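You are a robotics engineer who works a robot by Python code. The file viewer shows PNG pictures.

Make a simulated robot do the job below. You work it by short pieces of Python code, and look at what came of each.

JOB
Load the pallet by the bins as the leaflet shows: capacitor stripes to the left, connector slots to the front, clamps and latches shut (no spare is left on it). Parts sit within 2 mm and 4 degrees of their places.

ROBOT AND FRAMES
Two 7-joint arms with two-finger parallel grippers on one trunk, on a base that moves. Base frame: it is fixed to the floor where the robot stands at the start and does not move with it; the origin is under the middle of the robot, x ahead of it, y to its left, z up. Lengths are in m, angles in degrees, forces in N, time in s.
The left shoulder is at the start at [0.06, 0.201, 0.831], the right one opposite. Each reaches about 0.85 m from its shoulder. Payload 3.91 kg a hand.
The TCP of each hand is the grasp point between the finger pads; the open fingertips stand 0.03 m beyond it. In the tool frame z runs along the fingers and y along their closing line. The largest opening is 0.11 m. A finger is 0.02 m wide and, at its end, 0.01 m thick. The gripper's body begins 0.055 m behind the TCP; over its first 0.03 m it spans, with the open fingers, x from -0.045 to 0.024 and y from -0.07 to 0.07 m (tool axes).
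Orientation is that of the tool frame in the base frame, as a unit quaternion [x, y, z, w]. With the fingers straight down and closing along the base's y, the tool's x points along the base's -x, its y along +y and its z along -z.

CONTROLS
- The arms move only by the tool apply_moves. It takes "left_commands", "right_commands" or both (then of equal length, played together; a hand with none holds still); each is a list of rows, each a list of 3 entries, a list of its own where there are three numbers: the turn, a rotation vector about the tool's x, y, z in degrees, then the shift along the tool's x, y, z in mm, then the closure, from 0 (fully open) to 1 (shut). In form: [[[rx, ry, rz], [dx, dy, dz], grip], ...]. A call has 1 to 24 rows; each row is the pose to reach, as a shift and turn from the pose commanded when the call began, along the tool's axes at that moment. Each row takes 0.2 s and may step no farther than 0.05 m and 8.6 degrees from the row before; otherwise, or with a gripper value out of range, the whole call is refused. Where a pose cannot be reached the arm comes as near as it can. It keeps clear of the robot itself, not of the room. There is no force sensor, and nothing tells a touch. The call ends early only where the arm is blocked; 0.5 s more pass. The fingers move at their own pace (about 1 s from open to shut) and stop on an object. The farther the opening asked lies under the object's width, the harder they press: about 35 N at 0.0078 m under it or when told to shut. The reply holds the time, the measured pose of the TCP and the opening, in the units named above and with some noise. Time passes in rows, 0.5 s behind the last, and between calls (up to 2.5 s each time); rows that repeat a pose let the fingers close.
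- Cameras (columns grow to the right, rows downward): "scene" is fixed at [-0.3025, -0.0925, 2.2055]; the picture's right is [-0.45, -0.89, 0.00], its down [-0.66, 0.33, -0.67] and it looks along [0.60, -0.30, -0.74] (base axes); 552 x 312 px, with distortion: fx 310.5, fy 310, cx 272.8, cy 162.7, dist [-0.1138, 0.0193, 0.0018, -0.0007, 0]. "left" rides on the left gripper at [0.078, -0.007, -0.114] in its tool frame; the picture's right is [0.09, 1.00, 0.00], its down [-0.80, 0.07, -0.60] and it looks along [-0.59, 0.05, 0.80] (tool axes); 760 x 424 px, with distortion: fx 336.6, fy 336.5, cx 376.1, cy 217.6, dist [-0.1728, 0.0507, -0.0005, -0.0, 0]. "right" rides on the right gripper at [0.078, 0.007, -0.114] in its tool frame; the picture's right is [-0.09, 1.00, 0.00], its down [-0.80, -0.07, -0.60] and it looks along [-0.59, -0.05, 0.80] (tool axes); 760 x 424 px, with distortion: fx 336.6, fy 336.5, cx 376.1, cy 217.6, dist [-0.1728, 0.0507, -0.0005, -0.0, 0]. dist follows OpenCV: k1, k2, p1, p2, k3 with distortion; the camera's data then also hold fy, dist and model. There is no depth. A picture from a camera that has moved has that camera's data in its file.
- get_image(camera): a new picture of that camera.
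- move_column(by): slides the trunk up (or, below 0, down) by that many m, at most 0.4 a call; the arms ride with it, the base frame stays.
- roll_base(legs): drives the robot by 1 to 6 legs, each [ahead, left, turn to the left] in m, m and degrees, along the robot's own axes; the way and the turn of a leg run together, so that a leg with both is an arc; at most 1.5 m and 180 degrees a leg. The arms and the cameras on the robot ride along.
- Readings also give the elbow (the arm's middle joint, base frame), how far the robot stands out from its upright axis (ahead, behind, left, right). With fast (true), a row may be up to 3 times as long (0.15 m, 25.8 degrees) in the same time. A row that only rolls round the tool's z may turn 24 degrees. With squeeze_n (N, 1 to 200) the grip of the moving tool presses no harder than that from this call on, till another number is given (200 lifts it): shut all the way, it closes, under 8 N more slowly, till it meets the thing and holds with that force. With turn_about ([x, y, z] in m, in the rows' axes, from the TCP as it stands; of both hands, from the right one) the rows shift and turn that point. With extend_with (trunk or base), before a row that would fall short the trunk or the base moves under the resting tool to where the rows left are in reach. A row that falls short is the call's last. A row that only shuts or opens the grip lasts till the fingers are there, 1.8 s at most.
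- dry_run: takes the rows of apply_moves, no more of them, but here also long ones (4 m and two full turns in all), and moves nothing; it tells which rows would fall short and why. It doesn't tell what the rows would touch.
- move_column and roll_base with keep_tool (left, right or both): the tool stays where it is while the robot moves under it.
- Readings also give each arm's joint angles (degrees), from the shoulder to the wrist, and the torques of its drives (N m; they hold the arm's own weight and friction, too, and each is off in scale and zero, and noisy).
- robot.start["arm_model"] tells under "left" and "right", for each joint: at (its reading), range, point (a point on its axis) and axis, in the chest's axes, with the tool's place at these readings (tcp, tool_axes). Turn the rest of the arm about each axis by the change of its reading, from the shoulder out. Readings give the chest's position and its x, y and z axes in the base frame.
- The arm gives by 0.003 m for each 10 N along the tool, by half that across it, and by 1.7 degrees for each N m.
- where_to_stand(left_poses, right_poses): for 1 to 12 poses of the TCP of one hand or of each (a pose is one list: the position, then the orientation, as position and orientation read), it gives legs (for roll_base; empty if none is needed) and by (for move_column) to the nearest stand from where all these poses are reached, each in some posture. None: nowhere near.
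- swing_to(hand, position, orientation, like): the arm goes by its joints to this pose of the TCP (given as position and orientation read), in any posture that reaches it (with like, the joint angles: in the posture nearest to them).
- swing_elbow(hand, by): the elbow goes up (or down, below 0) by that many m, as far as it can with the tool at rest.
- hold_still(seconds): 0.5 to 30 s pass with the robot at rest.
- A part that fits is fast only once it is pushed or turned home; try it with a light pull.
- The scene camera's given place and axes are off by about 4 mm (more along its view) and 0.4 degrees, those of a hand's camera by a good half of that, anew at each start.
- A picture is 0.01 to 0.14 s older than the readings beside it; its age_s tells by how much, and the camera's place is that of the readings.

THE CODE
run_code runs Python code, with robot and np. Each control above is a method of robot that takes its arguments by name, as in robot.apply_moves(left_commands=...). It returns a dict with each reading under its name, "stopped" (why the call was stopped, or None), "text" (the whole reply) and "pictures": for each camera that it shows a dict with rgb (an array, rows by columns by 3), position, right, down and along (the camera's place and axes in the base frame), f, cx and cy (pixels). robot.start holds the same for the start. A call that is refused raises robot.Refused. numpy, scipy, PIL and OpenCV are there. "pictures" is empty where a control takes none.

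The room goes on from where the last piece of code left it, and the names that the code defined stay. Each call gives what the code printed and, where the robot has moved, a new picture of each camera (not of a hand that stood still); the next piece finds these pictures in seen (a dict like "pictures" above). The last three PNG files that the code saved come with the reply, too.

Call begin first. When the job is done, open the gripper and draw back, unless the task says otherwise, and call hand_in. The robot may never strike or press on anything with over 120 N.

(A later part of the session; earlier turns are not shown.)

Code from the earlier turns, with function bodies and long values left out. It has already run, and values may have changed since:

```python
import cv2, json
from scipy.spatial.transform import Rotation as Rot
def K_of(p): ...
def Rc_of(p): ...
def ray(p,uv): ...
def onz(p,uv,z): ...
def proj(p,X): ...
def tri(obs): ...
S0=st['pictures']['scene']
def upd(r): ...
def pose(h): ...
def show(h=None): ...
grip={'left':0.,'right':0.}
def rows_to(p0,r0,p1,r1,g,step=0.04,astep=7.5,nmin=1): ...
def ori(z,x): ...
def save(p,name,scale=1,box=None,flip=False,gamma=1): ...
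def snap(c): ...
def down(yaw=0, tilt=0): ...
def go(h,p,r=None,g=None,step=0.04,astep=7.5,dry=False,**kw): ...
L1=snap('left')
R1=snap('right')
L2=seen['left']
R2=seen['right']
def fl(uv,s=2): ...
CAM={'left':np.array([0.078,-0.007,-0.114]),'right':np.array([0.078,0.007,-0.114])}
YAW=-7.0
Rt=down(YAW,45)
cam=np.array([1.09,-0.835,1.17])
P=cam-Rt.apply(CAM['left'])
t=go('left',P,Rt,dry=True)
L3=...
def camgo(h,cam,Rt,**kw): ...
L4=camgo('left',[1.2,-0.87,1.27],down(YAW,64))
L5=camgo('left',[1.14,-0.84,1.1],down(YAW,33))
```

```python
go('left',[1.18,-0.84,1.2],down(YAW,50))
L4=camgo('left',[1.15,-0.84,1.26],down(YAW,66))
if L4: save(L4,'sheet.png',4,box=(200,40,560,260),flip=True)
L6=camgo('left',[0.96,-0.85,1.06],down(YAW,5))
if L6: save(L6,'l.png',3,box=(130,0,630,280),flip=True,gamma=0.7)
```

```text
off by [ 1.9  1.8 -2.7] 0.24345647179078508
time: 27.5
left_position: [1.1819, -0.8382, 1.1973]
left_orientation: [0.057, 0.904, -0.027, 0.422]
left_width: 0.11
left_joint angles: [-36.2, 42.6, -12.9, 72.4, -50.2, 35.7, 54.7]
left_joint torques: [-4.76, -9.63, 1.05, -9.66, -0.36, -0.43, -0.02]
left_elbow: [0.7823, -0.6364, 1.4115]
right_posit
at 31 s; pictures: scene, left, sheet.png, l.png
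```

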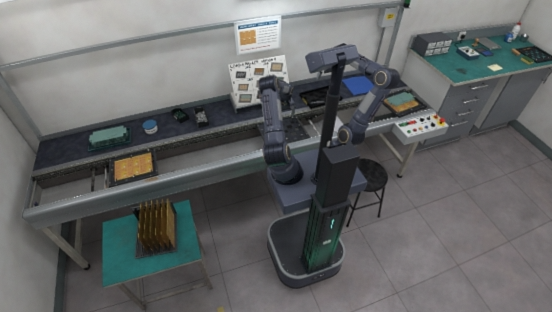

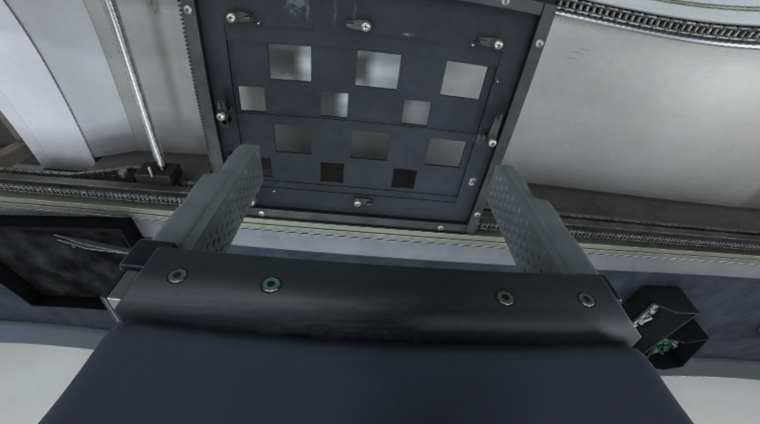

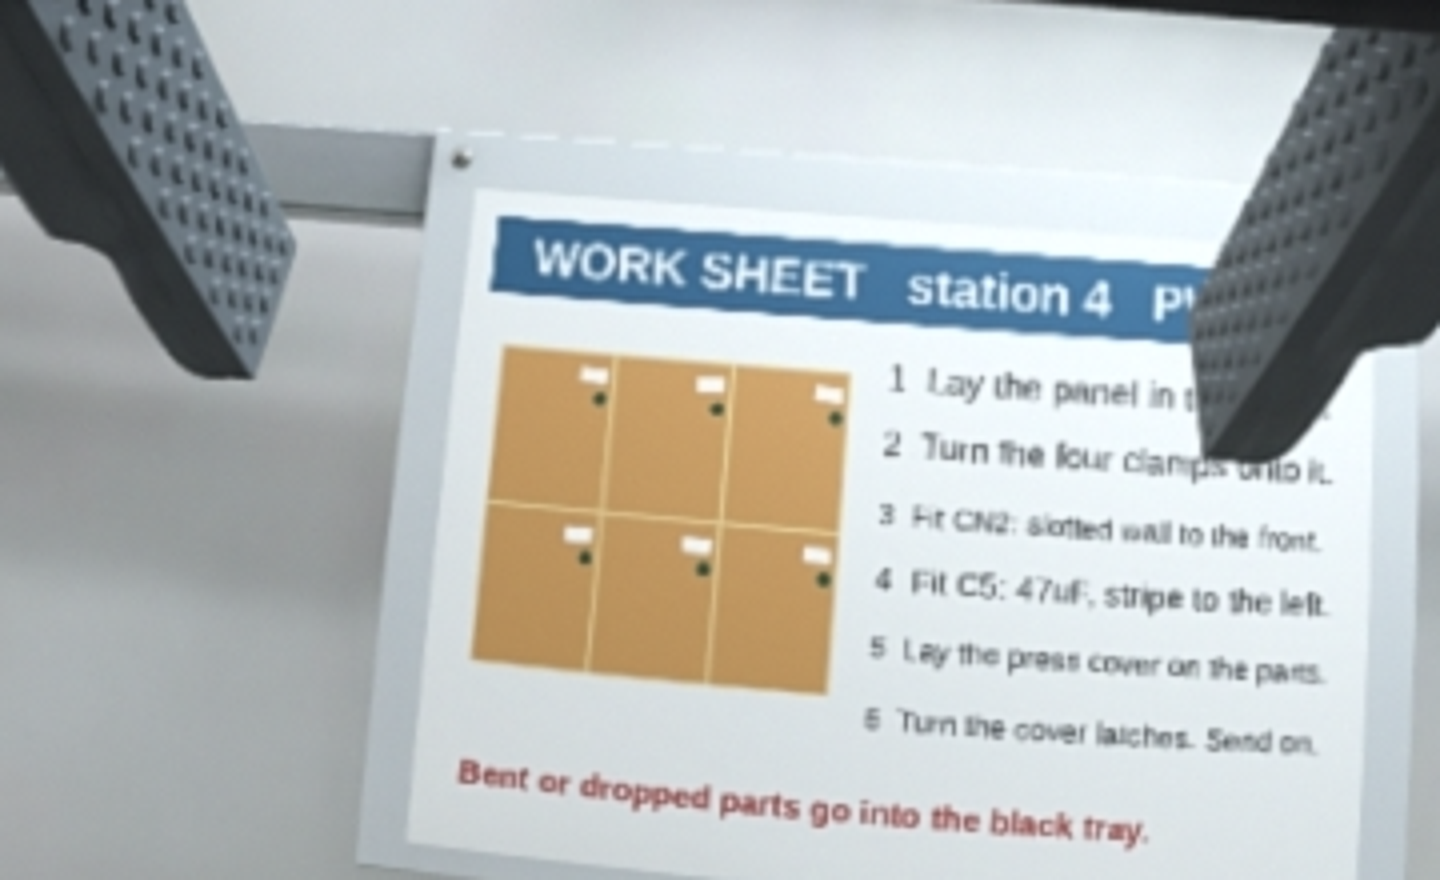

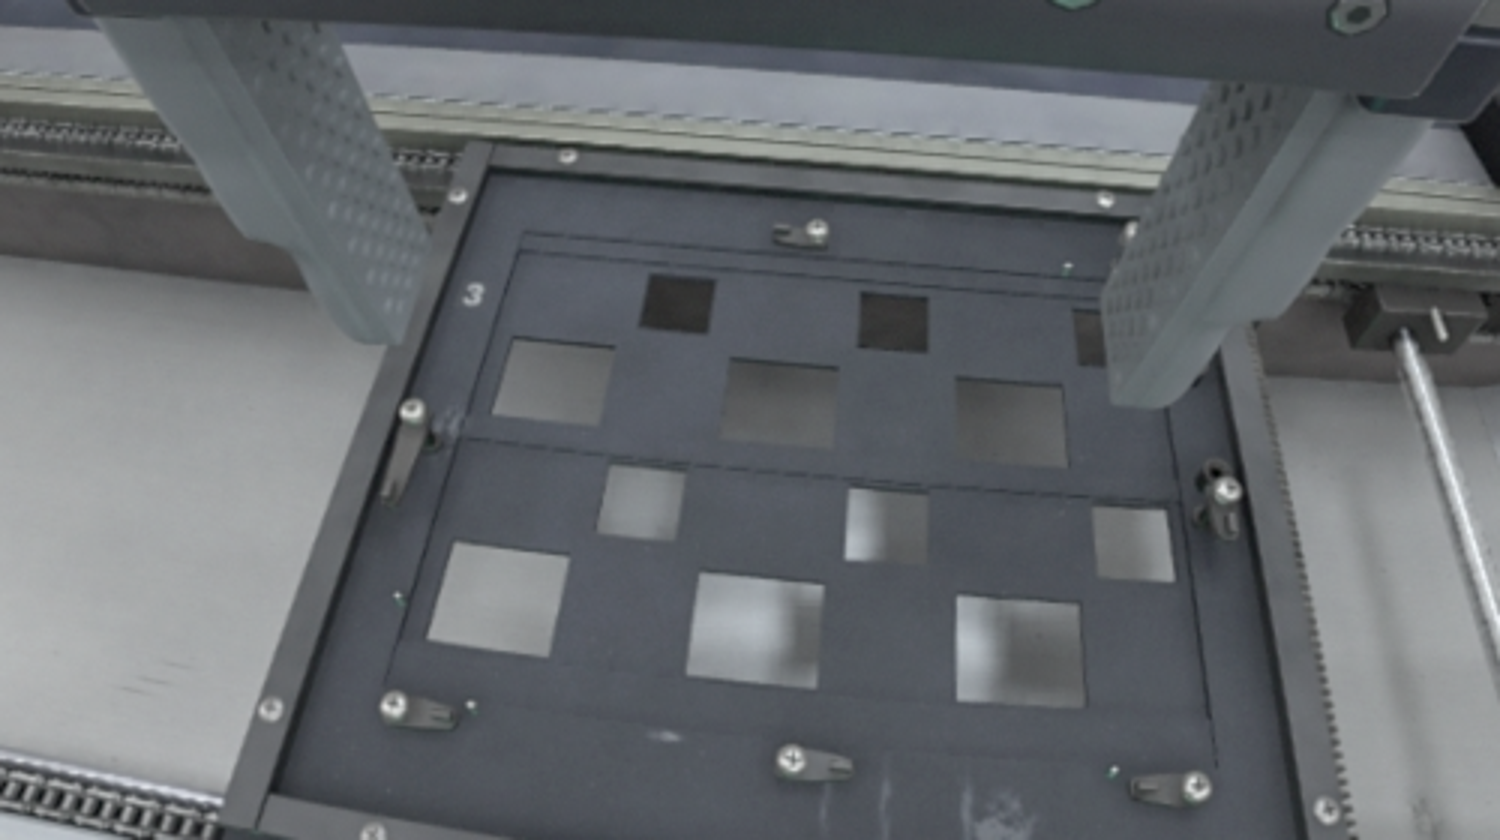

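```python
go('left',[1.05,-0.62,1.1],down(YAW,5))
go('right',[0.85,-1.02,1.15],down(YAW,0))
r=upd(robot.roll_base(legs=[[0.08,0.3,0]])); show()
La=camgo('left',[1.03,0.05,1.12],down(10,10))
if La: save(La,'l.png',3,box=(130,0,630,280),flip=True)
show()
```

```text
left [1.1668, -0.3368, 1.1] [0.058, 0.997, -0.003, 0.044] w 0.11 q [-4.3, 26.2, 2.9, 89.8, -24.4, 63.4, 17.6] elb [0.883, -0.2173, 1.4226]
right [0.9704, -0.7403, 1.1503] [0.058, 0.998, -0.001, 0.0] w 0.11 q [-10.4, 3.5, 2.3, 109.6, -20.7, 72.5, 19.3] elb [0.6728, -0.8041, 1.4489]
t 37.8 base [0.6395, -0.4845, -7.5] trunk [-0.575, 0.015] out [0.546, 0.287, 0.362, 0.384]
left [1.1246, 0.0746, 1.0202] [-0.088, 0.992, 0.008, 0.085] w 0.11 q [43.3, 29.3, -6.5, 73.6, -5.7, 53.8, -30.1] elb [0.8672, -0.1005, 1.368]
right [0.971, -0.7391, 1.1509] [0.058, 0.998, 0.0, 0.0] w 0.11 q [-10.4, 3.6, 2.3, 109.5, -20.7, 72.5, 19.2] elb [0.6794, -0.804, 1.4511]
t 41.1 base [0.6394, -0.4846, -7.5] trunk [-0.575, 0.015] out [0.45, 0.287, 0.685, 0.381]
at 41 s; pictures: scene, right, left, l.png
```

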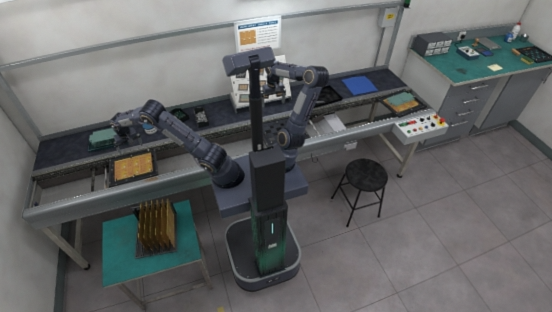

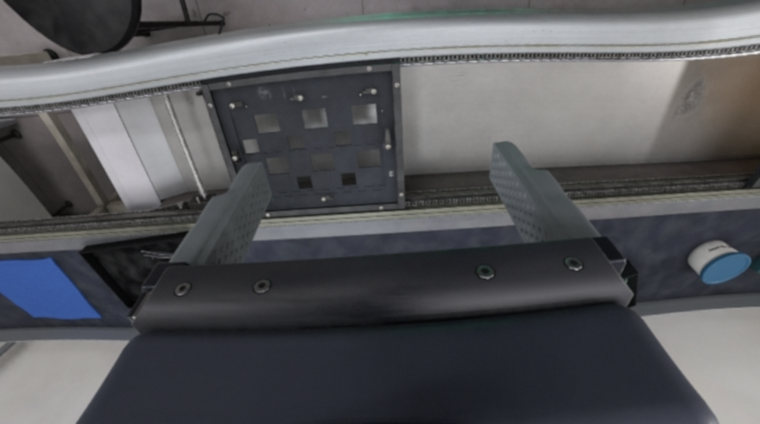

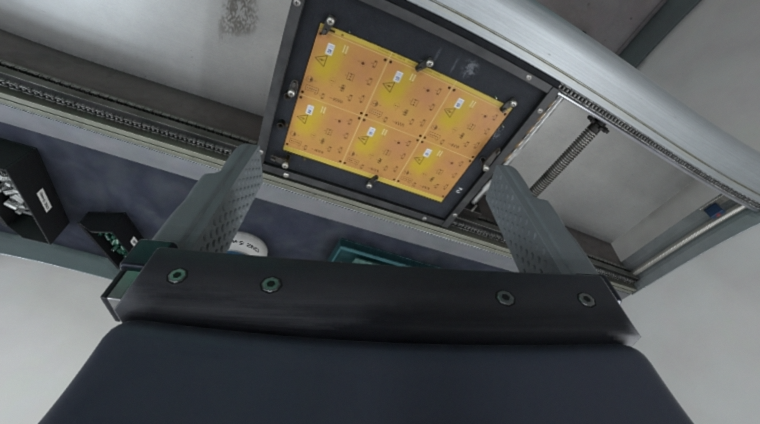

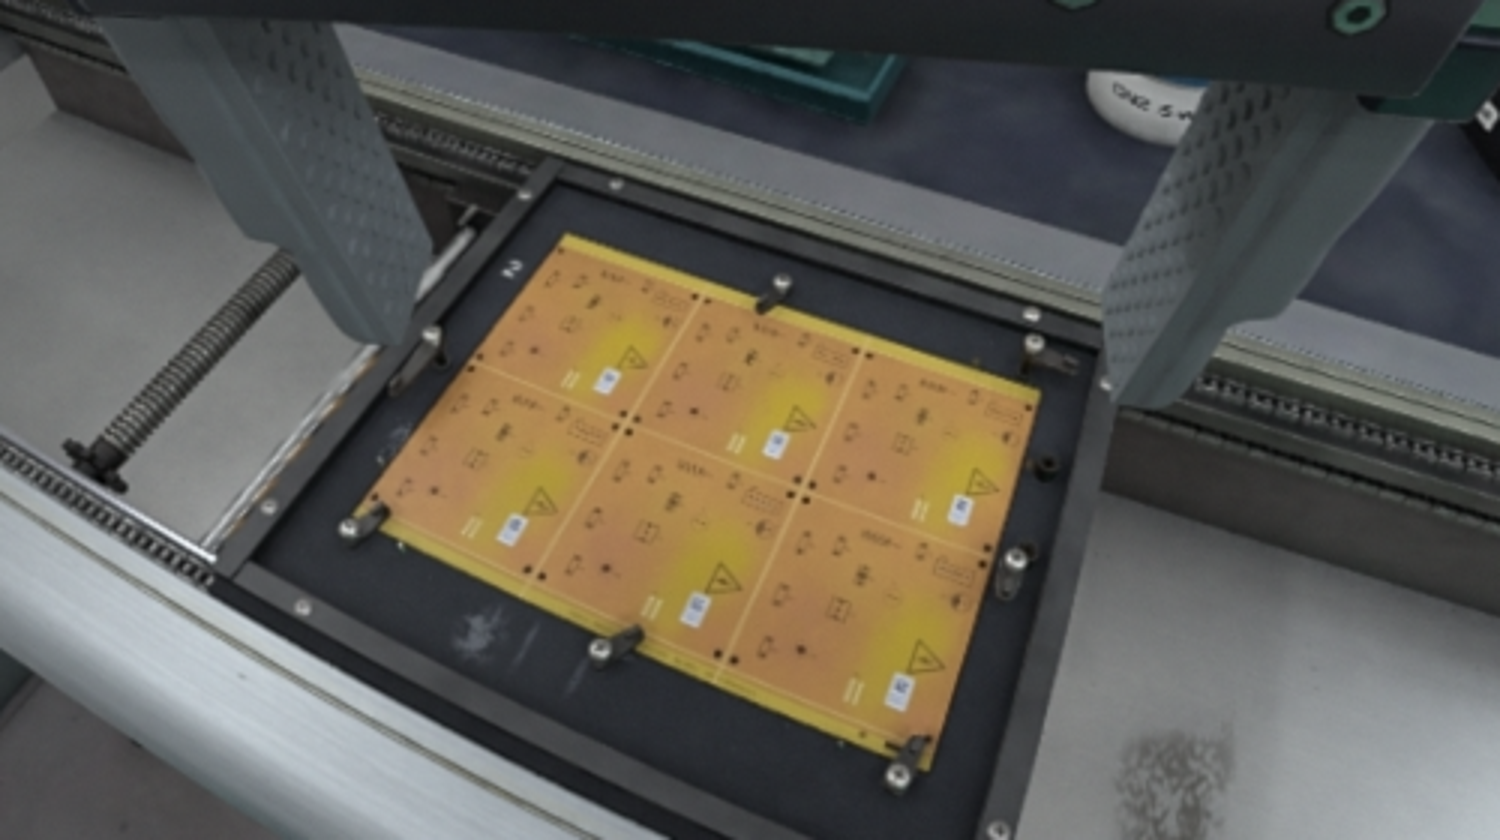

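```python
import time
go('left',[1.15,-0.1,1.05],down(0,15))
Lb=camgo('left',[1.24,-0.26,1.1],down(YAW,25))
if Lb: save(Lb,'bins.png',3,box=(130,0,630,280),flip=True,gamma=0.7)
show()
```

```text
off by [0.6 0.  3.1] 0.23711950736221368
time: 42.6
left_position: [1.1506, -0.1, 1.0531]
left_orientation: [0.0, 0.991, -0.002, 0.131]
left_width: 0.11
left_joint angles: [24.0, 18.2, -4.6, 96.0, -14.5, 42.9, -14.8]
left_joint torques: [-2.88, -8.91, 3.21, -8.23, 0.15, -0.22, -0.03]
left_elbow: [0.8368, -0.1551, 1.4186]
right_position: [0
off by [-2.3375 -3.2612 -0.6451] 0.2025863912768495
time: 44.5
left_position: [1.3565, -0.2708, 1.029]
left_orientation: [0.059, 0.975, -0.012, 0.215]
left_width: 0.11
left_joint angles: [5.4, 47.7, -3.1, 63.5, -19.4, 42.2, 0.3]
left_joint torques: [-5.24, -11.9, 2.59, -8.43, -0.06, -0.48, 0.0]
left_elbow: [0.983, -0.226, 1.3353]
right_position: [0.9
left [1.3565, -0.2708, 1.029] [0.059, 0.975, -0.012, 0.215] w 0.11 q [5.4, 47.7, -3.1, 63.5, -19.4, 42.2, 0.3] elb [0.983, -0.226, 1.3353]
right [0.9709, -0.74, 1.1505] [0.058, 0.998, 0.0, 0.0] w 0.11 q [-10.4, 3.4, 2.3, 109.6, -20.7, 72.5, 19.3] elb [0.675, -0.802, 1.4486]
t 44.5 base [0.6395, -0.4846, -7.5] trunk [-0.575, 0.015] out [0.708, 0.287, 0.374, 0.382]
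at 44 s; pictures: scene, left, bins.png
```

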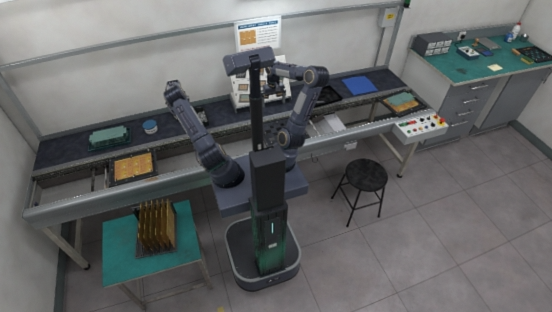

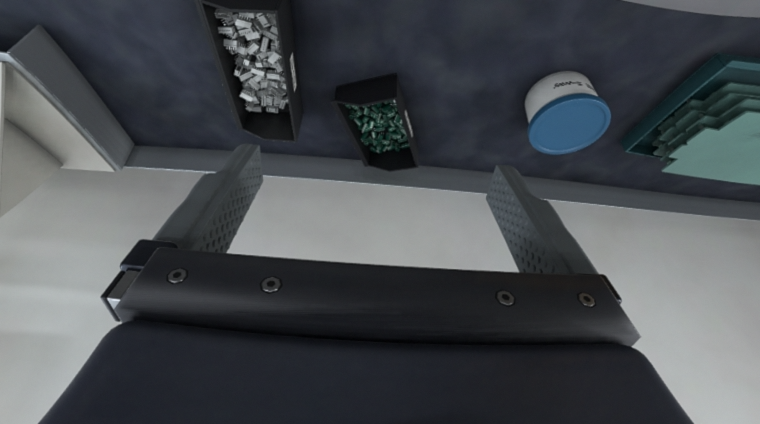

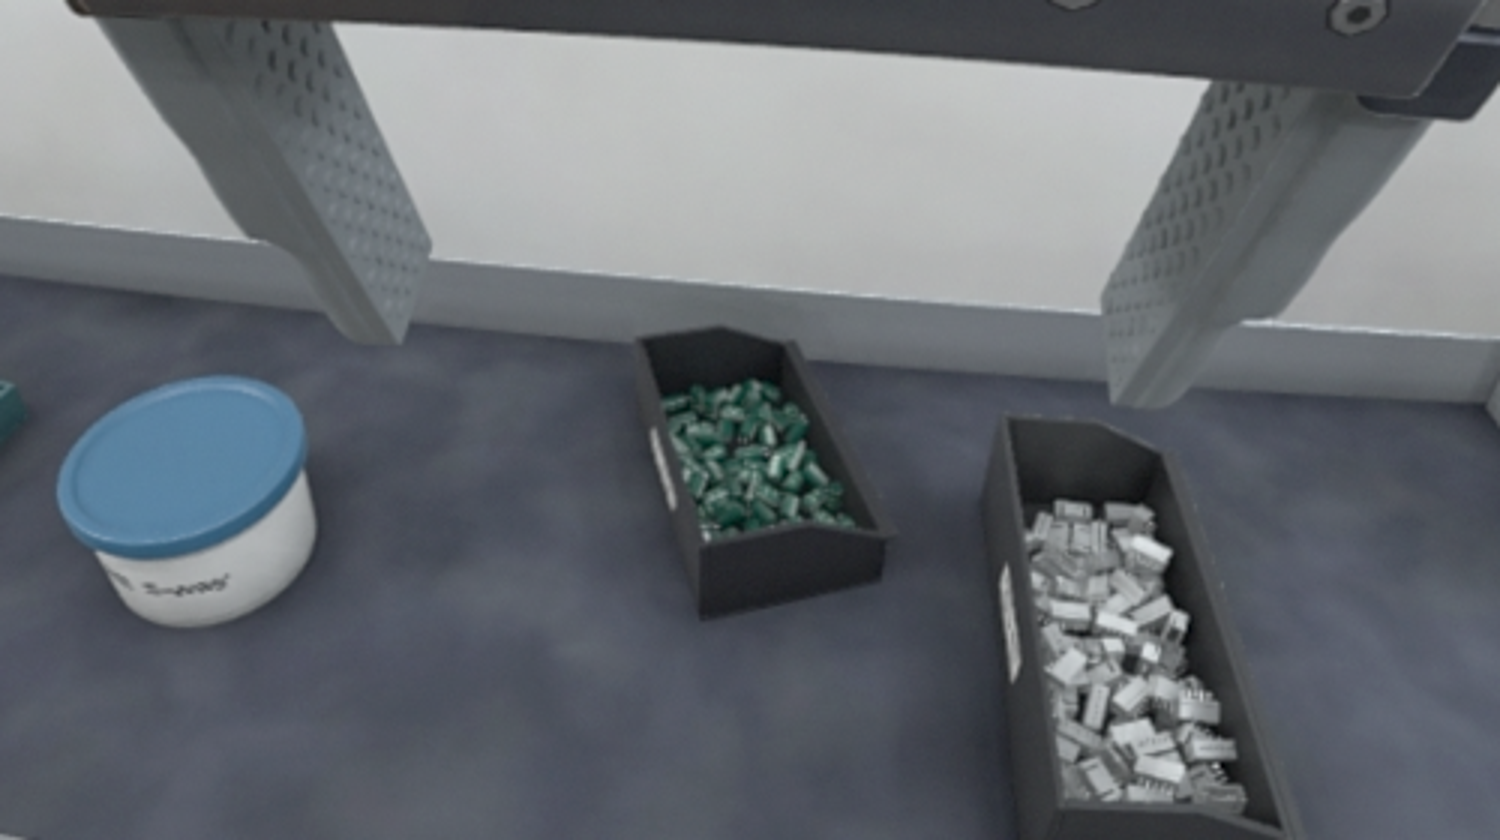

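```python
print('leaf BL',tri([(L5,(561,73)),(L2,(372,178)),(L1,fl((1262,420)))]))
print('leaf BR',tri([(L5,(164,31)),(R2,(407,186)),(L1,fl((1484,440)))]))
print('above ctr',tri([(L5,(232,100)),(L1,fl((1444,405)))]))
print('leaf TL',tri([(L3,(196,197)),(L1,fl((1505,268)))]))
go('left',[1.12,-0.33,1.1],down(YAW,15))
go('right',[0.9,-0.85,1.2],down(YAW,0))
r=upd(robot.roll_base(legs=[[-0.03,-0.38,0]])); show()
```

```text
leaf BL (array([ 1.4036, -0.6644,  0.8298]), [[3.8, -3.3], [-2.3, 0.6], [1.2, 0.5]])
leaf BR (array([ 1.3451, -1.0806,  0.8283]), [[-3.2, -5.2], [0.1, 1.8], [1.4, -0.0]])
above ctr (array([ 1.387 , -1.0083,  0.8829]), [[-2.6, -8.2], [1.0, 2.3]])
leaf TL (array([ 1.4983, -1.1097,  1.0889]), [[0.3, -1.6], [-0.5, 0.6]])
off by [ 0.5  3.  -1.2] 0.23921540049602194
time: 46.9
left_position: [1.1205, -0.327, 1.0988]
left_orientation: [0.06, 0.989, -0.007, 0.132]
left_width: 0.11
left_joint angles: [-12.1, 14.3, -5.6, 108.0, -27.6, 47.5, 21.5]
left_joint torques: [-2.66, -6.1, 2.79, -7.41, -0.05, -0.29, -0.05]
left_elbow: [0.8146, -0.2083, 1.4416]
right_position
left [1.043, -0.6952, 1.099] [0.056, 0.99, -0.006, 0.132] w 0.11 q [-12.1, 14.3, -5.6, 107.9, -27.5, 47.5, 21.5] elb [0.7382, -0.5742, 1.4441]
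right [0.8246, -1.2191, 1.2018] [0.058, 0.998, 0.001, 0.0] w 0.11 q [-2.3, -11.2, -6.9, 106.2, -21.5, 83.7, -2.6] elb [0.5149, -1.1667, 1.4432]
t 51.0 base [0.5624, -0.8543, -6.7] trunk [-0.575, 0.015] out [0.488, 0.287, 0.362, 0.401]
at 51 s; pictures: scene, right, left
```

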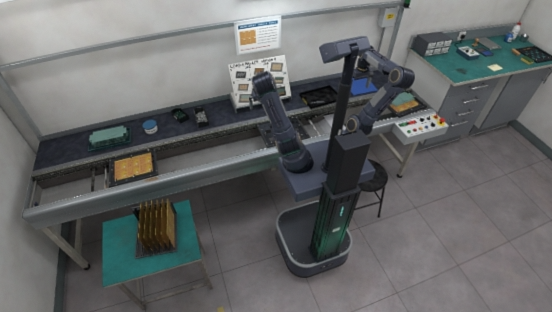

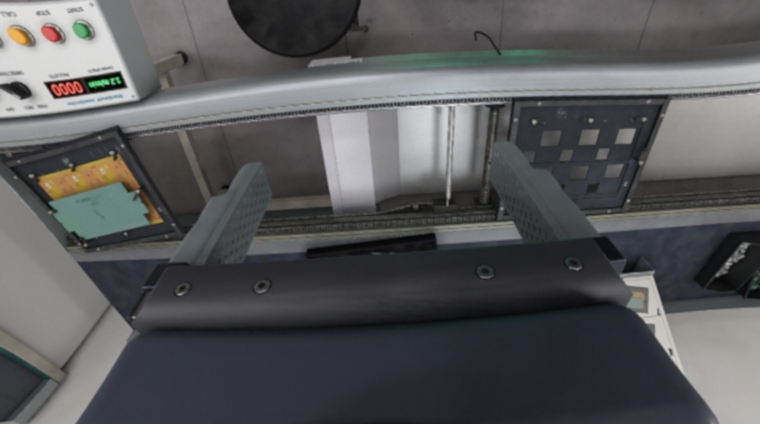

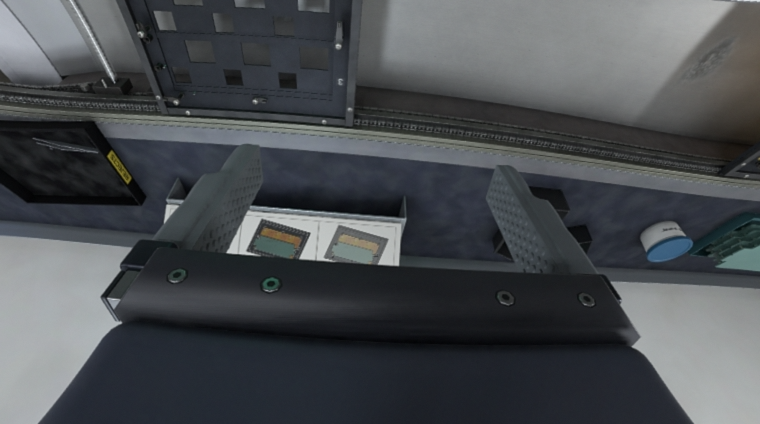

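```python
def snapn(c,n=4):
    ps=[snap(c) for i in range(n)]
    p=dict(ps[-1]); p['rgbf']=np.mean([q['rgb'].astype(np.float32) for q in ps],0); p['rgb']=np.clip(p['rgbf']+.5,0,255).astype(np.uint8)
    for k in('position','right','down','along'): p[k]=np.mean([q[k] for q in ps],0)
    return p
def rect(p,O,ex,ey,w,h,s):
    # rectified view of the plane through O; ex to the right, ey down; s metres per pixel
    xs=(np.arange(w)-(w-1)/2)*s; ys=(np.arange(h)-(h-1)/2)*s
    X=np.array(O)+xs[None,:,None]*np.array(ex)+ys[:,None,None]*np.array(ey)
    c=(X-p['position'])@Rc_of(p); x=c[...,0]/c[...,2];y=c[...,1]/c[...,2]
    k1,k2,p1,p2,k3=p['dist'];r2=x*x+y*y;f=1+k1*r2+k2*r2*r2
    u=(x*f+2*p1*x*y+p2*(r2+2*x*x))*p['f']+p['cx'];v=(y*f+p1*(r2+2*y*y)+2*p2*x*y)*p['fy']+p['cy']
    bad=(r2>2.2)|(c[...,2]<0.01);u[bad]=-10
    return np.clip(cv2.remap(p.get('rgbf',p['rgb'].astype(np.float32)),u.astype(np.float32),v.astype(np.float32),cv2.INTER_CUBIC),0,255).astype(np.uint8)
nrm=np.array([-0.86,0.105,0.5]);lup=np.array([0.497,-0.061,0.866]);lft=np.array([0.122,0.9925,0])
C=np.array([1.382,-1.01,0.877])
go('left',[1.2,-0.9,1.02],down(YAW,26))
outs=[]
for c in (C,C+0.135*lft):
    p=camgo('left',c+0.205*nrm+0.012*lup,down(YAW,28))
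    if p:
        p=snapn('left',6); outs.append(p)
for i,p in enumerate(outs): save(p,f'lf{i}.png',6,box=(250,70,510,250),flip=True,gamma=0.7)
```

```text
NOT MOVED [ 1.334  -0.9972  0.9259] left hand would fall short: row 5 (row 5: joint 4 at its end (1 is at the shoulder); short by 0.029 m and 0.0 degrees; no clear posture reaches the last pose from here; it does with the base 0.1 m ahead and 0.0 to the left; with extend_with the robot looks for a place from which the rows are in reach)
off by [2.8355 1.3872 0.6452] 0.3048959815318482
time: 54.9
left_position: [1.3533, -0.8618, 0.9265]
left_orientation: [0.058, 0.969, -0.013, 0.24]
left_width: 0.11
left_joint angles: [-9.1, 85.7, 0.2, 19.8, -28.9, 51.6, 17.6]
left_joint torques: [-7.56, -14.2, 0.84, -8.47, -0.22, -0.49, 0.08]
left_elbow: [0.9683, -0.7419, 1.1733]
right_position:
at 55 s; pictures: scene, left, lf0.png
```

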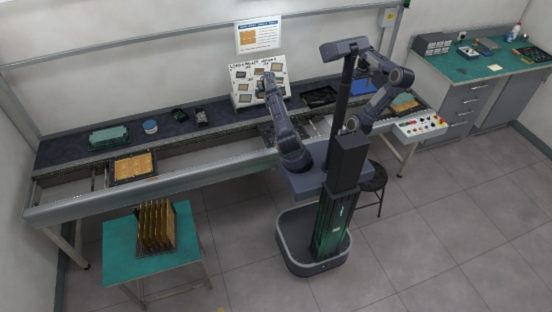

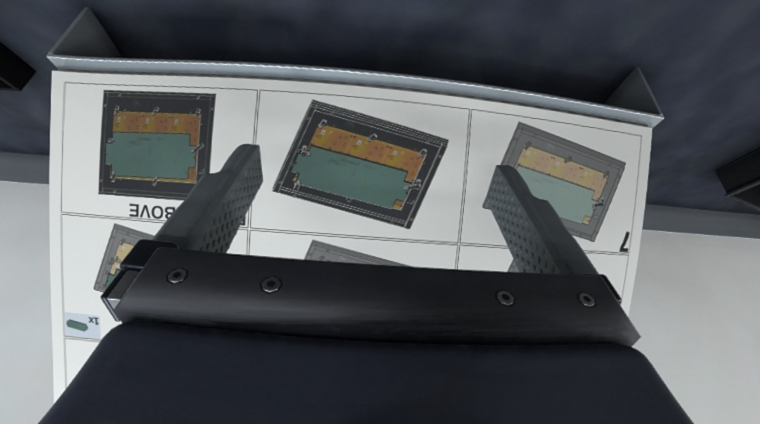

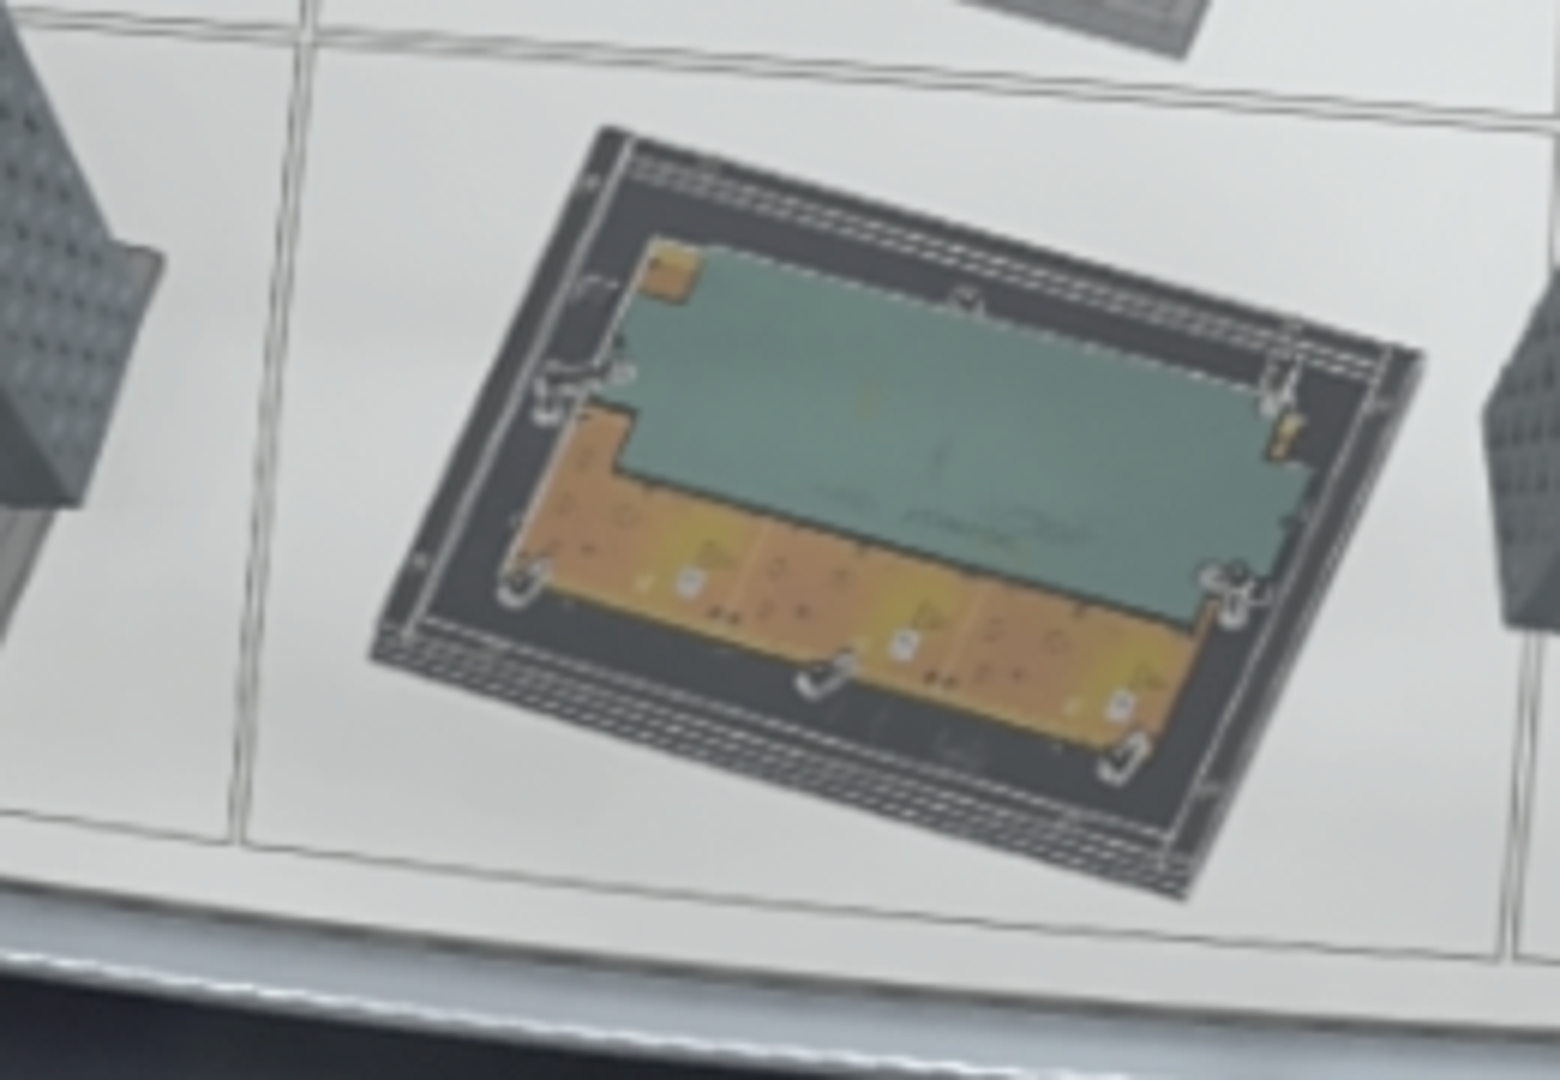

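```python
LF=outs[0]
def enh(a,lo,hi): return np.clip((a.astype(np.float32)-lo)/(hi-lo)*255,0,255).astype(np.uint8)
a=LF['rgbf']
src=np.float32([fl((604,125),6),fl((1424,352),6),fl((1188,897),6),fl((370,657),6)])
src=np.float32([(510-.5-(x+.5)/6,250-.5-(y+.5)/6) for x,y in [(604,125),(1424,352),(1188,897),(370,657)]])
H=cv2.getPerspectiveTransform(src,np.float32([(20,20),(620,20),(620,500),(20,500)]))
w1=cv2.warpPerspective(a,H,(640,520),flags=cv2.INTER_CUBIC)
src=np.float32([(211,196),(97,194),(103,90),(214,93)])
H=cv2.getPerspectiveTransform(src,np.float32([(20,20),(620,20),(620,500),(20,500)]))
w2=cv2.warpPerspective(a,H,(640,520),flags=cv2.INTER_CUBIC)
eV=np.array([0.9925,-0.122,0]);eU=np.array([0.122,0.9925,0])
w3=rect(L6,[1.096,-0.875,0.762],-eU,-eV,640,520,0.0005)
w4=rect(La,[1.222,0.118,0.762],-eU,-eV,640,520,0.0005)
save(np.vstack([np.hstack([enh(w1,30,90),enh(w2,30,90)]),np.hstack([enh(w3,30,110),enh(w4,20,100)])]),'cmp.png')
```

```text
at 55 s; pictures: cmp.png
```

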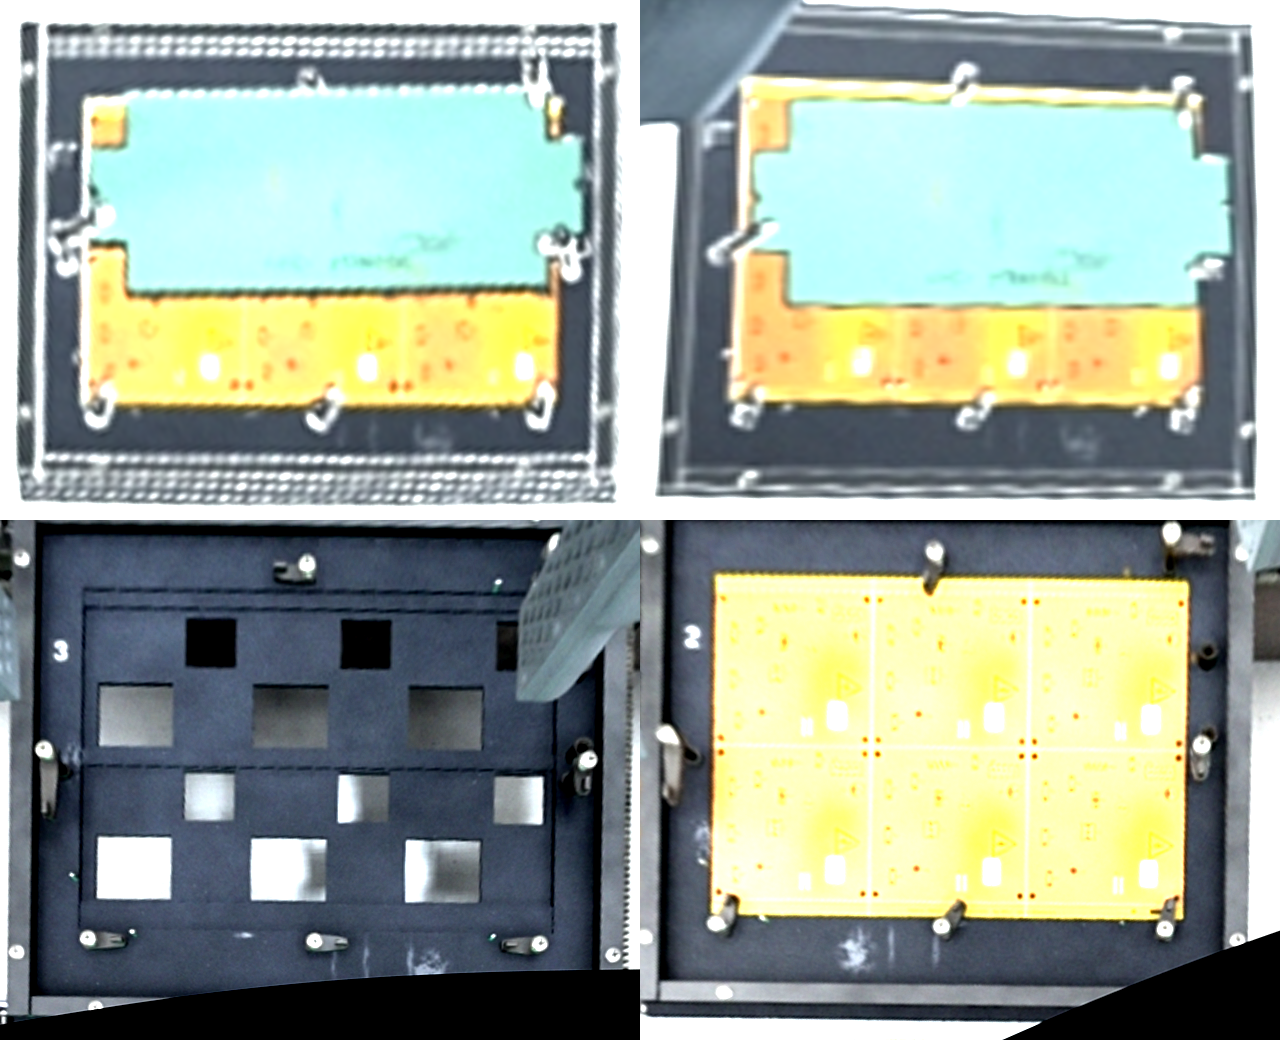

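```python
go('left',[1.15,-0.8,1.05],down(YAW,15))
ps=[]
for i in range(8):
    r=robot.get_image(camera='left'); p=r['pictures']['left']; ps.append(p)
    print(r.get('time'),r.get('left_position'),r.get('left_orientation'),p['position'],p['along'],p['age_s'])
print(r['text']); print(r.keys())
s=snap('scene'); save(s,'s.png',6,box=(230,20,440,290),gamma=0.7)
```

```text
off by [-2.6  1.1 -2.3] 0.37933494973257065
time: 57.0
left_position: [1.1474, -0.7989, 1.0477]
left_orientation: [0.062, 0.989, -0.009, 0.133]
left_width: 0.11
left_joint angles: [-14.8, 39.7, -2.0, 84.9, -29.1, 47.9, 28.9]
left_joint torques: [-4.49, -9.44, 3.06, -7.95, -0.01, -0.2, -0.09]
left_elbow: [0.8586, -0.6463, 1.3949]
right_positio
None None None [ 1.0437 -0.7923  1.137 ] [ 0.7839 -0.0457 -0.6191] 0.05
None None None [ 1.0437 -0.7923  1.137 ] [ 0.7839 -0.0457 -0.6191] 0.05
None None None [ 1.0437 -0.7923  1.137 ] [ 0.7839 -0.0457 -0.6191] 0.05
None None None [ 1.0437 -0.7923  1.137 ] [ 0.7839 -0.0457 -0.6191] 0.05
None None None [ 1.0437 -0.7923  1.137 ] [ 0.7839 -0.0457 -0.6191] 0.05
None None None [ 1.0437 -0.7923  1.137 ] [ 0.7839 -0.0457 -0.6191] 0.05
None None None [ 1.0437 -0.7923  1.137 ] [ 0.7839 -0.0457 -0.6191] 0.05
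None None None [ 1.0437 -0.7923  1.137 ] [ 0.7839 -0.0457 -0.6191] 0.05
taken
dict_keys(['stopped', 'text', 'taken', 'pictures'])
at 57 s; pictures: scene, left, s.png
```

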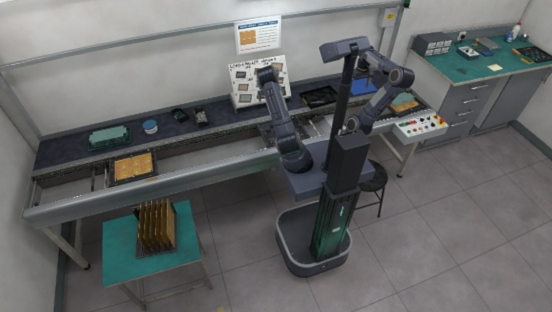

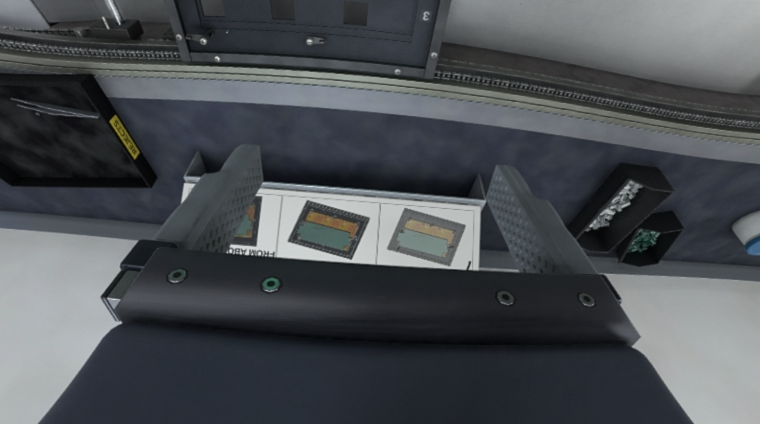

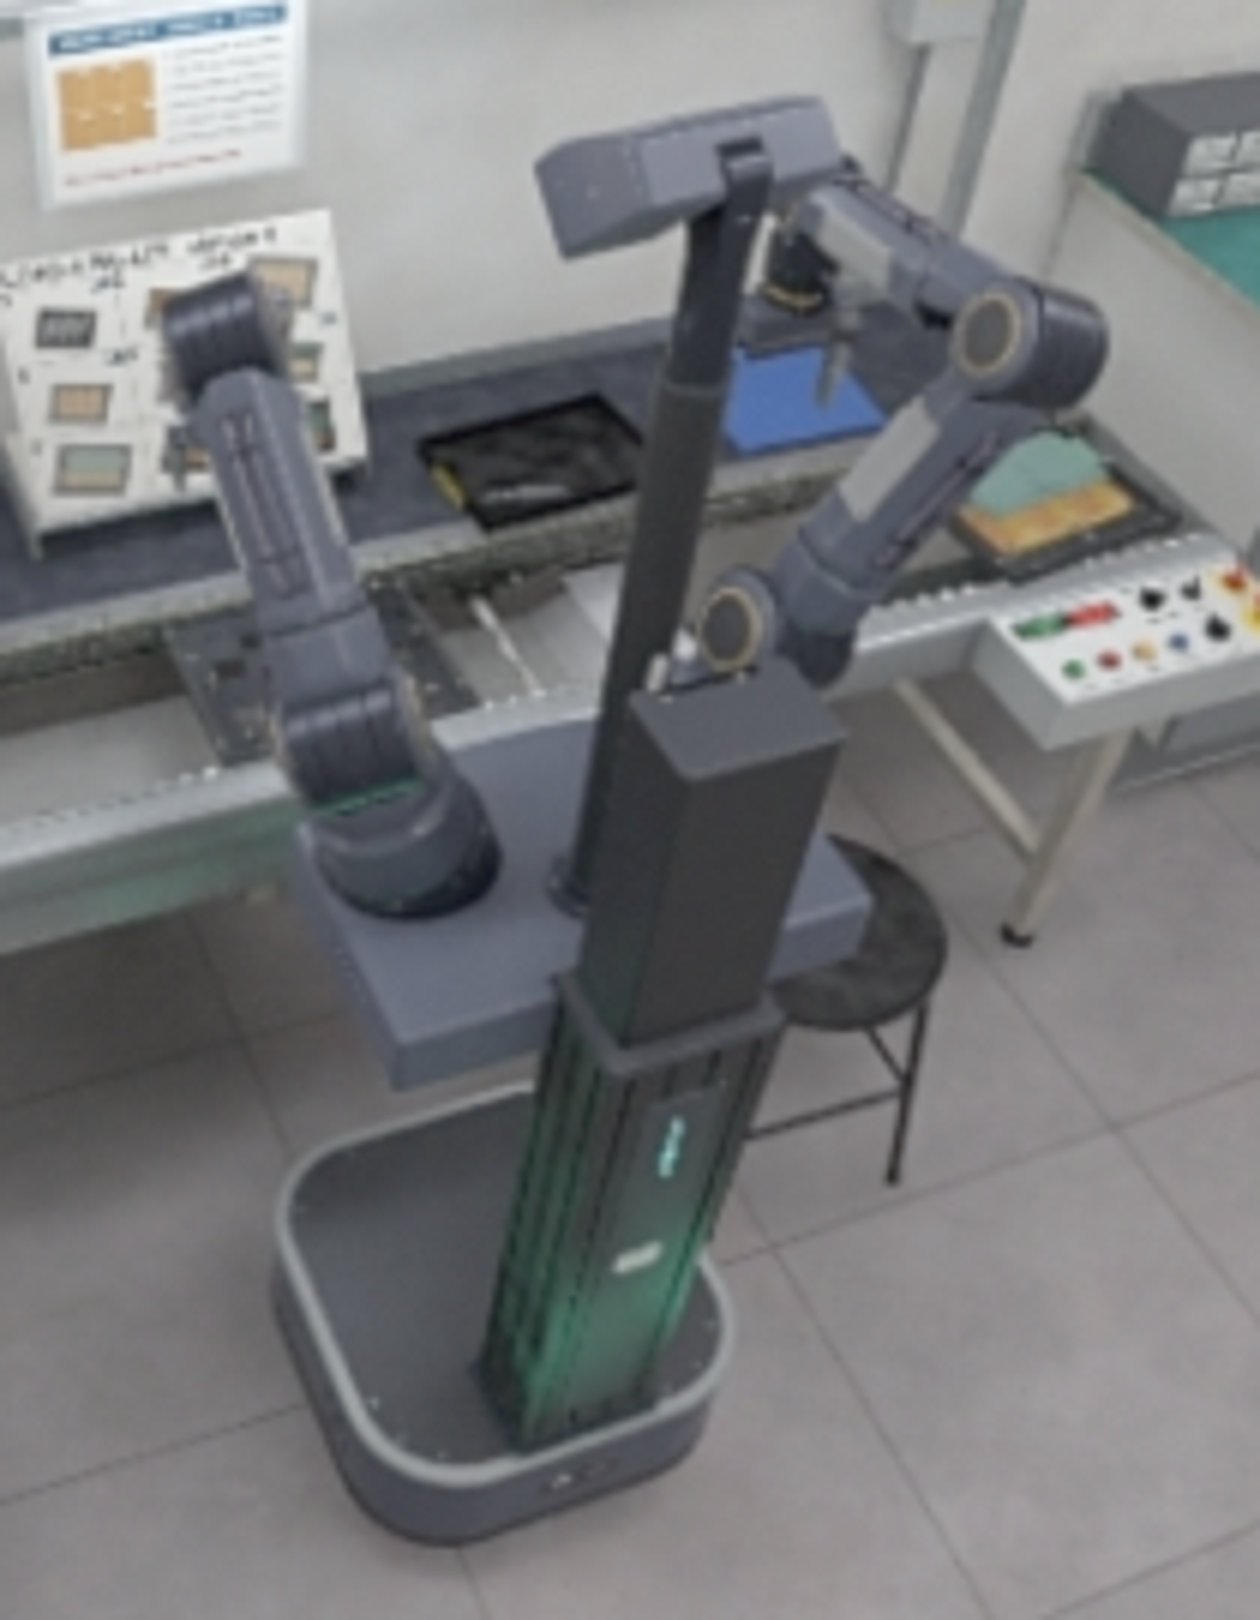

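```python
print('img diff',np.abs(ps[0]['rgb'].astype(int)-ps[1]['rgb']).mean())
np.set_printoptions(precision=5,suppress=True)
qs=[]
for i in range(8):
    r=upd(robot.hold_still(seconds=0.5)); p=snap('left'); P,Rr=pose('left'); qs.append(p)
    print(r['time'],P,r['left_orientation'],p['position'],p['along'],Rr.inv().apply(p['position']-P)*1000, r['chest position'])
for q in qs[1:]:
    g0=cv2.cvtColor(qs[0]['rgb'],cv2.COLOR_RGB2GRAY)[:140].astype(np.float32);g1=cv2.cvtColor(q['rgb'],cv2.COLOR_RGB2GRAY)[:140].astype(np.float32)
    print(cv2.phaseCorrelate(g0,g1))
print(r['text'])
r=robot.apply_moves(left_commands=[[[0,0,0],[0,0,0],0]]); upd(r); print(r['text']); print(r['pictures'].keys())
```

```text
img diff 4.7776046838795105
57.5 [ 1.1473 -0.7989  1.0479] [0.062, 0.989, -0.009, 0.133] [ 1.0437 -0.7923  1.1373] [ 0.7837 -0.0456 -0.6194] [  76.30614   -6.52551 -113.59432] [0.563, -0.8544, 1.1306]
58.0 [ 1.1473 -0.7989  1.0479] [0.062, 0.989, -0.009, 0.133] [ 1.0437 -0.7923  1.1373] [ 0.7838 -0.0455 -0.6194] [  76.30614   -6.52551 -113.59432] [0.563, -0.8544, 1.1306]
58.5 [ 1.1473 -0.7989  1.0479] [0.062, 0.989, -0.009, 0.133] [ 1.0437 -0.7923  1.1373] [ 0.7838 -0.0455 -0.6193] [  76.30614   -6.52551 -113.59432] [0.563, -0.8544, 1.1306]
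59.0 [ 1.1473 -0.7989  1.0479] [0.062, 0.989, -0.009, 0.133] [ 1.0437 -0.7923  1.1373] [ 0.7838 -0.0455 -0.6193] [  76.30614   -6.52551 -113.59432] [0.563, -0.8544, 1.1306]
59.5 [ 1.1473 -0.7989  1.0479] [0.062, 0.989, -0.009, 0.133] [ 1.0437 -0.7923  1.1373] [ 0.7838 -0.0455 -0.6193] [  76.30614   -6.52551 -113.59432] [0.563, -0.8544, 1.1306]
60.0 [ 1.1473 -0.7989  1.0479] [0.062, 0.989, -0.009, 0.133] [ 1.0437 -0.7923  1.1373] [ 0.7838 -0.0455 -0.6193] [  76.30614   -6.52551 -113.59432] [0.563, -0.8544, 1.1306]
60.5 [ 1.1473 -0.7989  1.0479] [0.062, 0.989, -0.009, 0.133] [ 1.0437 -0.7923  1.1373] [ 0.7838 -0.0456 -0.6193] [  76.30614   -6.52551 -113.59432] [0.563, -0.8544, 1.1306]
61.0 [ 1.1473 -0.7989  1.0479] [0.062, 0.989, -0.009, 0.133] [ 1.0437 -0.7923  1.1373] [ 0.7838 -0.0456 -0.6193] [  76.30614   -6.52551 -113.59432] [0.563, -0.8544, 1.1306]
((-0.036894461778217646, -0.028764475292405223), 0.9677121030097758)
((-0.026274378774417073, -0.03494443009408599), 0.9632752134844109)
((-0.030521400684619948, -0.037455074173990965), 0.9613807687742842)
((-0.03185861744509566, -0.03883548554937022), 0.9608472393894637)
((-0.033331103832495046, -0.04039544255850558), 0.961930779636734)
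((-0.014696301327603578, -0.03591809645881483), 0.9618408082880907)
((-0.029423522798708746, -0.03301424516574514), 0.9628437263546167)
time: 61.0
left_position: [1.1473, -0.7989, 1.0479]
left_orientation: [0.062, 0.989, -0.009, 0.133]
left_width: 0.11
left_joint angles: [-14.8, 39.8, -1.9, 84.8, -29.1, 48.0, 28.9]
left_joint torques: [-4.81, -9.9, 3.22, -7.7, -0.1, -0.25, 0.0]
left_elbow: [0.8586, -0.6463, 1.3949]
right_position: [0.8253, -1.2185, 1.201]
right_orientation: [0.058, 0.998, 0.001, 0.0]
right_width: 0.11
right_joint angles: [-2.3, -11.3, -6.9, 106.3, -21.5, 83.6, -2.6]
right_joint torques: [-1.9, -3.25, 2.23, -6.95, -0.07, 0.01, 0.04]
right_elbow: [0.5166, -1.167, 1.4413]
trunk travel left (down, up): [-0.575, 0.015]
robot x, y, heading: [0.5624, -0.8542, -6.6]
stands out: [0.604, 0.287, 0.304, 0.401]
chest position: [0.563, -0.8544, 1.1306]
chest axes: [[0.9927, -0.1209, -0.0015], [0.1209, 0.9927, 0.0005], [0.0015, -0.0007, 1.0]]
time: 61.3
left_position: [1.1473, -0.7989, 1.0479]
left_orientation: [0.062, 0.989, -0.009, 0.133]
left_width: 0.11
left_joint angles: [-14.8, 39.8, -1.9, 84.8, -29.1, 48.0, 28.9]
left_joint torques: [-4.45, -9.91, 2.75, -7.62, -0.1, -0.32, -0.02]
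left_elbow: [0.8586, -0.6463, 1.3949]
right_position: [0.8253, -1.2185, 1.201]
right_orientation: [0.058, 0.998, 0.001, 0.0]
right_width: 0.11
right_joint angles: [-2.4, -11.3, -6.9, 106.3, -21.5, 83.6, -2.6]
right_joint torques: [-1.88, -3.02, 2.27, -7.1, -0.08, 0.0, 0.02]
right_elbow: [0.5166, -1.167, 1.4413]
left joints allow a turn about the tool's z of: [220.0, -200.0]
trunk travel left (down, up): [-0.575, 0.015]
robot x, y, heading: [0.5624, -0.8542, -6.6]
stands out: [0.604, 0.287, 0.304, 0.401]
chest position: [0.563, -0.8544, 1.1306]
chest axes: [[0.9927, -0.1209, -0.0015], [0.1209, 0.9927, 0.0005], [0.0015, -0.0007, 1.0]]
dict_keys([])
at 61 s; pictures: scene
```

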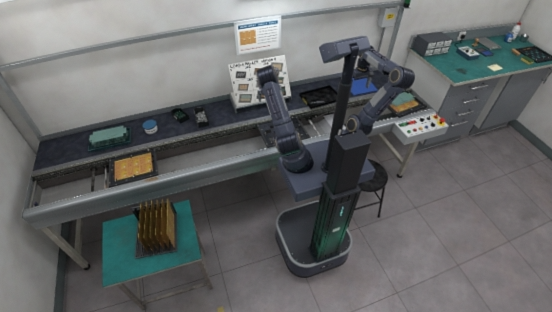

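```python
go('left',[1.06,-0.87,0.98],down(YAW,0))
upd(robot.hold_still(seconds=0.5))
p0=snap('left');P0,Rr0=pose('left');acc=np.zeros(3);T1=[p0]
for d in [(10,0,0),(10,0,0),(0,10,0),(0,10,0),(0,0,10),(0,0,10),(1,0,0),(1,0,0),(0,.5,0),(0,.5,0),(0,0,.3),(-22,-21,-20.3)]:
    r=upd(robot.apply_moves(left_commands=[[[0,0,0],list(d),0]])); upd(robot.hold_still(seconds=0.5)); acc+=d
    p=snap('left');P,Rr=pose('left');T1.append(p)
    print(acc,'tcp',np.round(Rr0.inv().apply(P-P0)*1000-acc,2),'cam',np.round(Rr0.inv().apply(p['position']-p0['position'])*1000-acc,2),'camrot',np.round(Rot.from_matrix(Rc_of(p0).T@Rc_of(p)).as_rotvec(degrees=True),3),'tcprot',np.round((Rr0.inv()*Rr).as_rotvec(degrees=True),2),'off',np.round(Rr.inv().apply(p['position']-P)*1000,1))
```

```text
[10.  0.  0.] tcp [-1.33  0.85  0.98] cam [-0.49  1.15 -1.62] camrot [ 0.024 -0.082 -0.005] tcprot [0. 0. 0.] off [  77.4   -6.  -115.1]
[20.  0.  0.] tcp [0.44 1.52 0.96] cam [ 0.78  1.08 -2.04] camrot [ 0.02  -0.145  0.015] tcprot [0. 0. 0.] off [  76.9   -6.7 -115.5]
[20. 10.  0.] tcp [-0.3   0.28 -0.94] cam [ 1.75  1.44 -2.34] camrot [ 0.007 -0.087  0.076] tcprot [0. 0. 0.] off [  78.6   -5.1 -113.9]
[20. 20.  0.] tcp [ 0.52  1.06 -0.74] cam [ 0.99  1.7  -3.14] camrot [ 0.024 -0.116  0.069] tcprot [0. 0. 0.] off [  77.1   -5.6 -114.9]
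[20. 20. 10.] tcp [0.68 0.54 0.56] cam [ 1.68 -0.29 -1.44] camrot [ 0.01  -0.013  0.068] tcprot [0. 0. 0.] off [  77.6   -7.1 -114.5]
[20. 20. 20.] tcp [ 0.06  1.12 -0.24] cam [ 1.03  0.8  -1.54] camrot [0.1   0.028 0.131] tcprot [0. 0. 0.] off [  77.5   -6.6 -113.8]
[21. 20. 20.] tcp [0.54 0.03 1.36] cam [ 0.05  0.19 -0.64] camrot [0.003 0.009 0.021] tcprot [0. 0. 0.] off [  76.1   -6.1 -114.5]
[22. 20. 20.] tcp [ 1.23 -0.18 -0.34] cam [ 1.8   1.26 -3.34] camrot [ 0.101 -0.063  0.079] tcprot [0. 0. 0.] off [  77.2   -4.8 -115.5]
[22.  20.5 20. ] tcp [ 1.23 -0.68 -0.24] cam [ 1.8   0.76 -3.34] camrot [ 0.109 -0.061  0.083] tcprot [0. 0. 0.] off [  77.2   -4.8 -115.6]
[22. 21. 20.] tcp [ 0.36 -0.06  0.36] cam [ 2.82  0.34 -2.85] camrot [ 0.074 -0.118  0.048] tcprot [0. 0. 0.] off [  79.    -5.9 -115.7]
[22.  21.  20.3] tcp [ 0.46 -0.08  0.06] cam [ 2.82  0.34 -3.05] camrot [ 0.082 -0.118  0.055] tcprot [0. 0. 0.] off [  78.9   -5.9 -115.6]
[0. 0. 0.] tcp [ 1.41  0.83 -0.6 ] cam [ 2.47  1.31 -2.  ] camrot [-0.013 -0.07   0.13 ] tcprot [0. 0. 0.] off [  77.6   -5.8 -113.9]
at 76 s; pictures: scene, left
```

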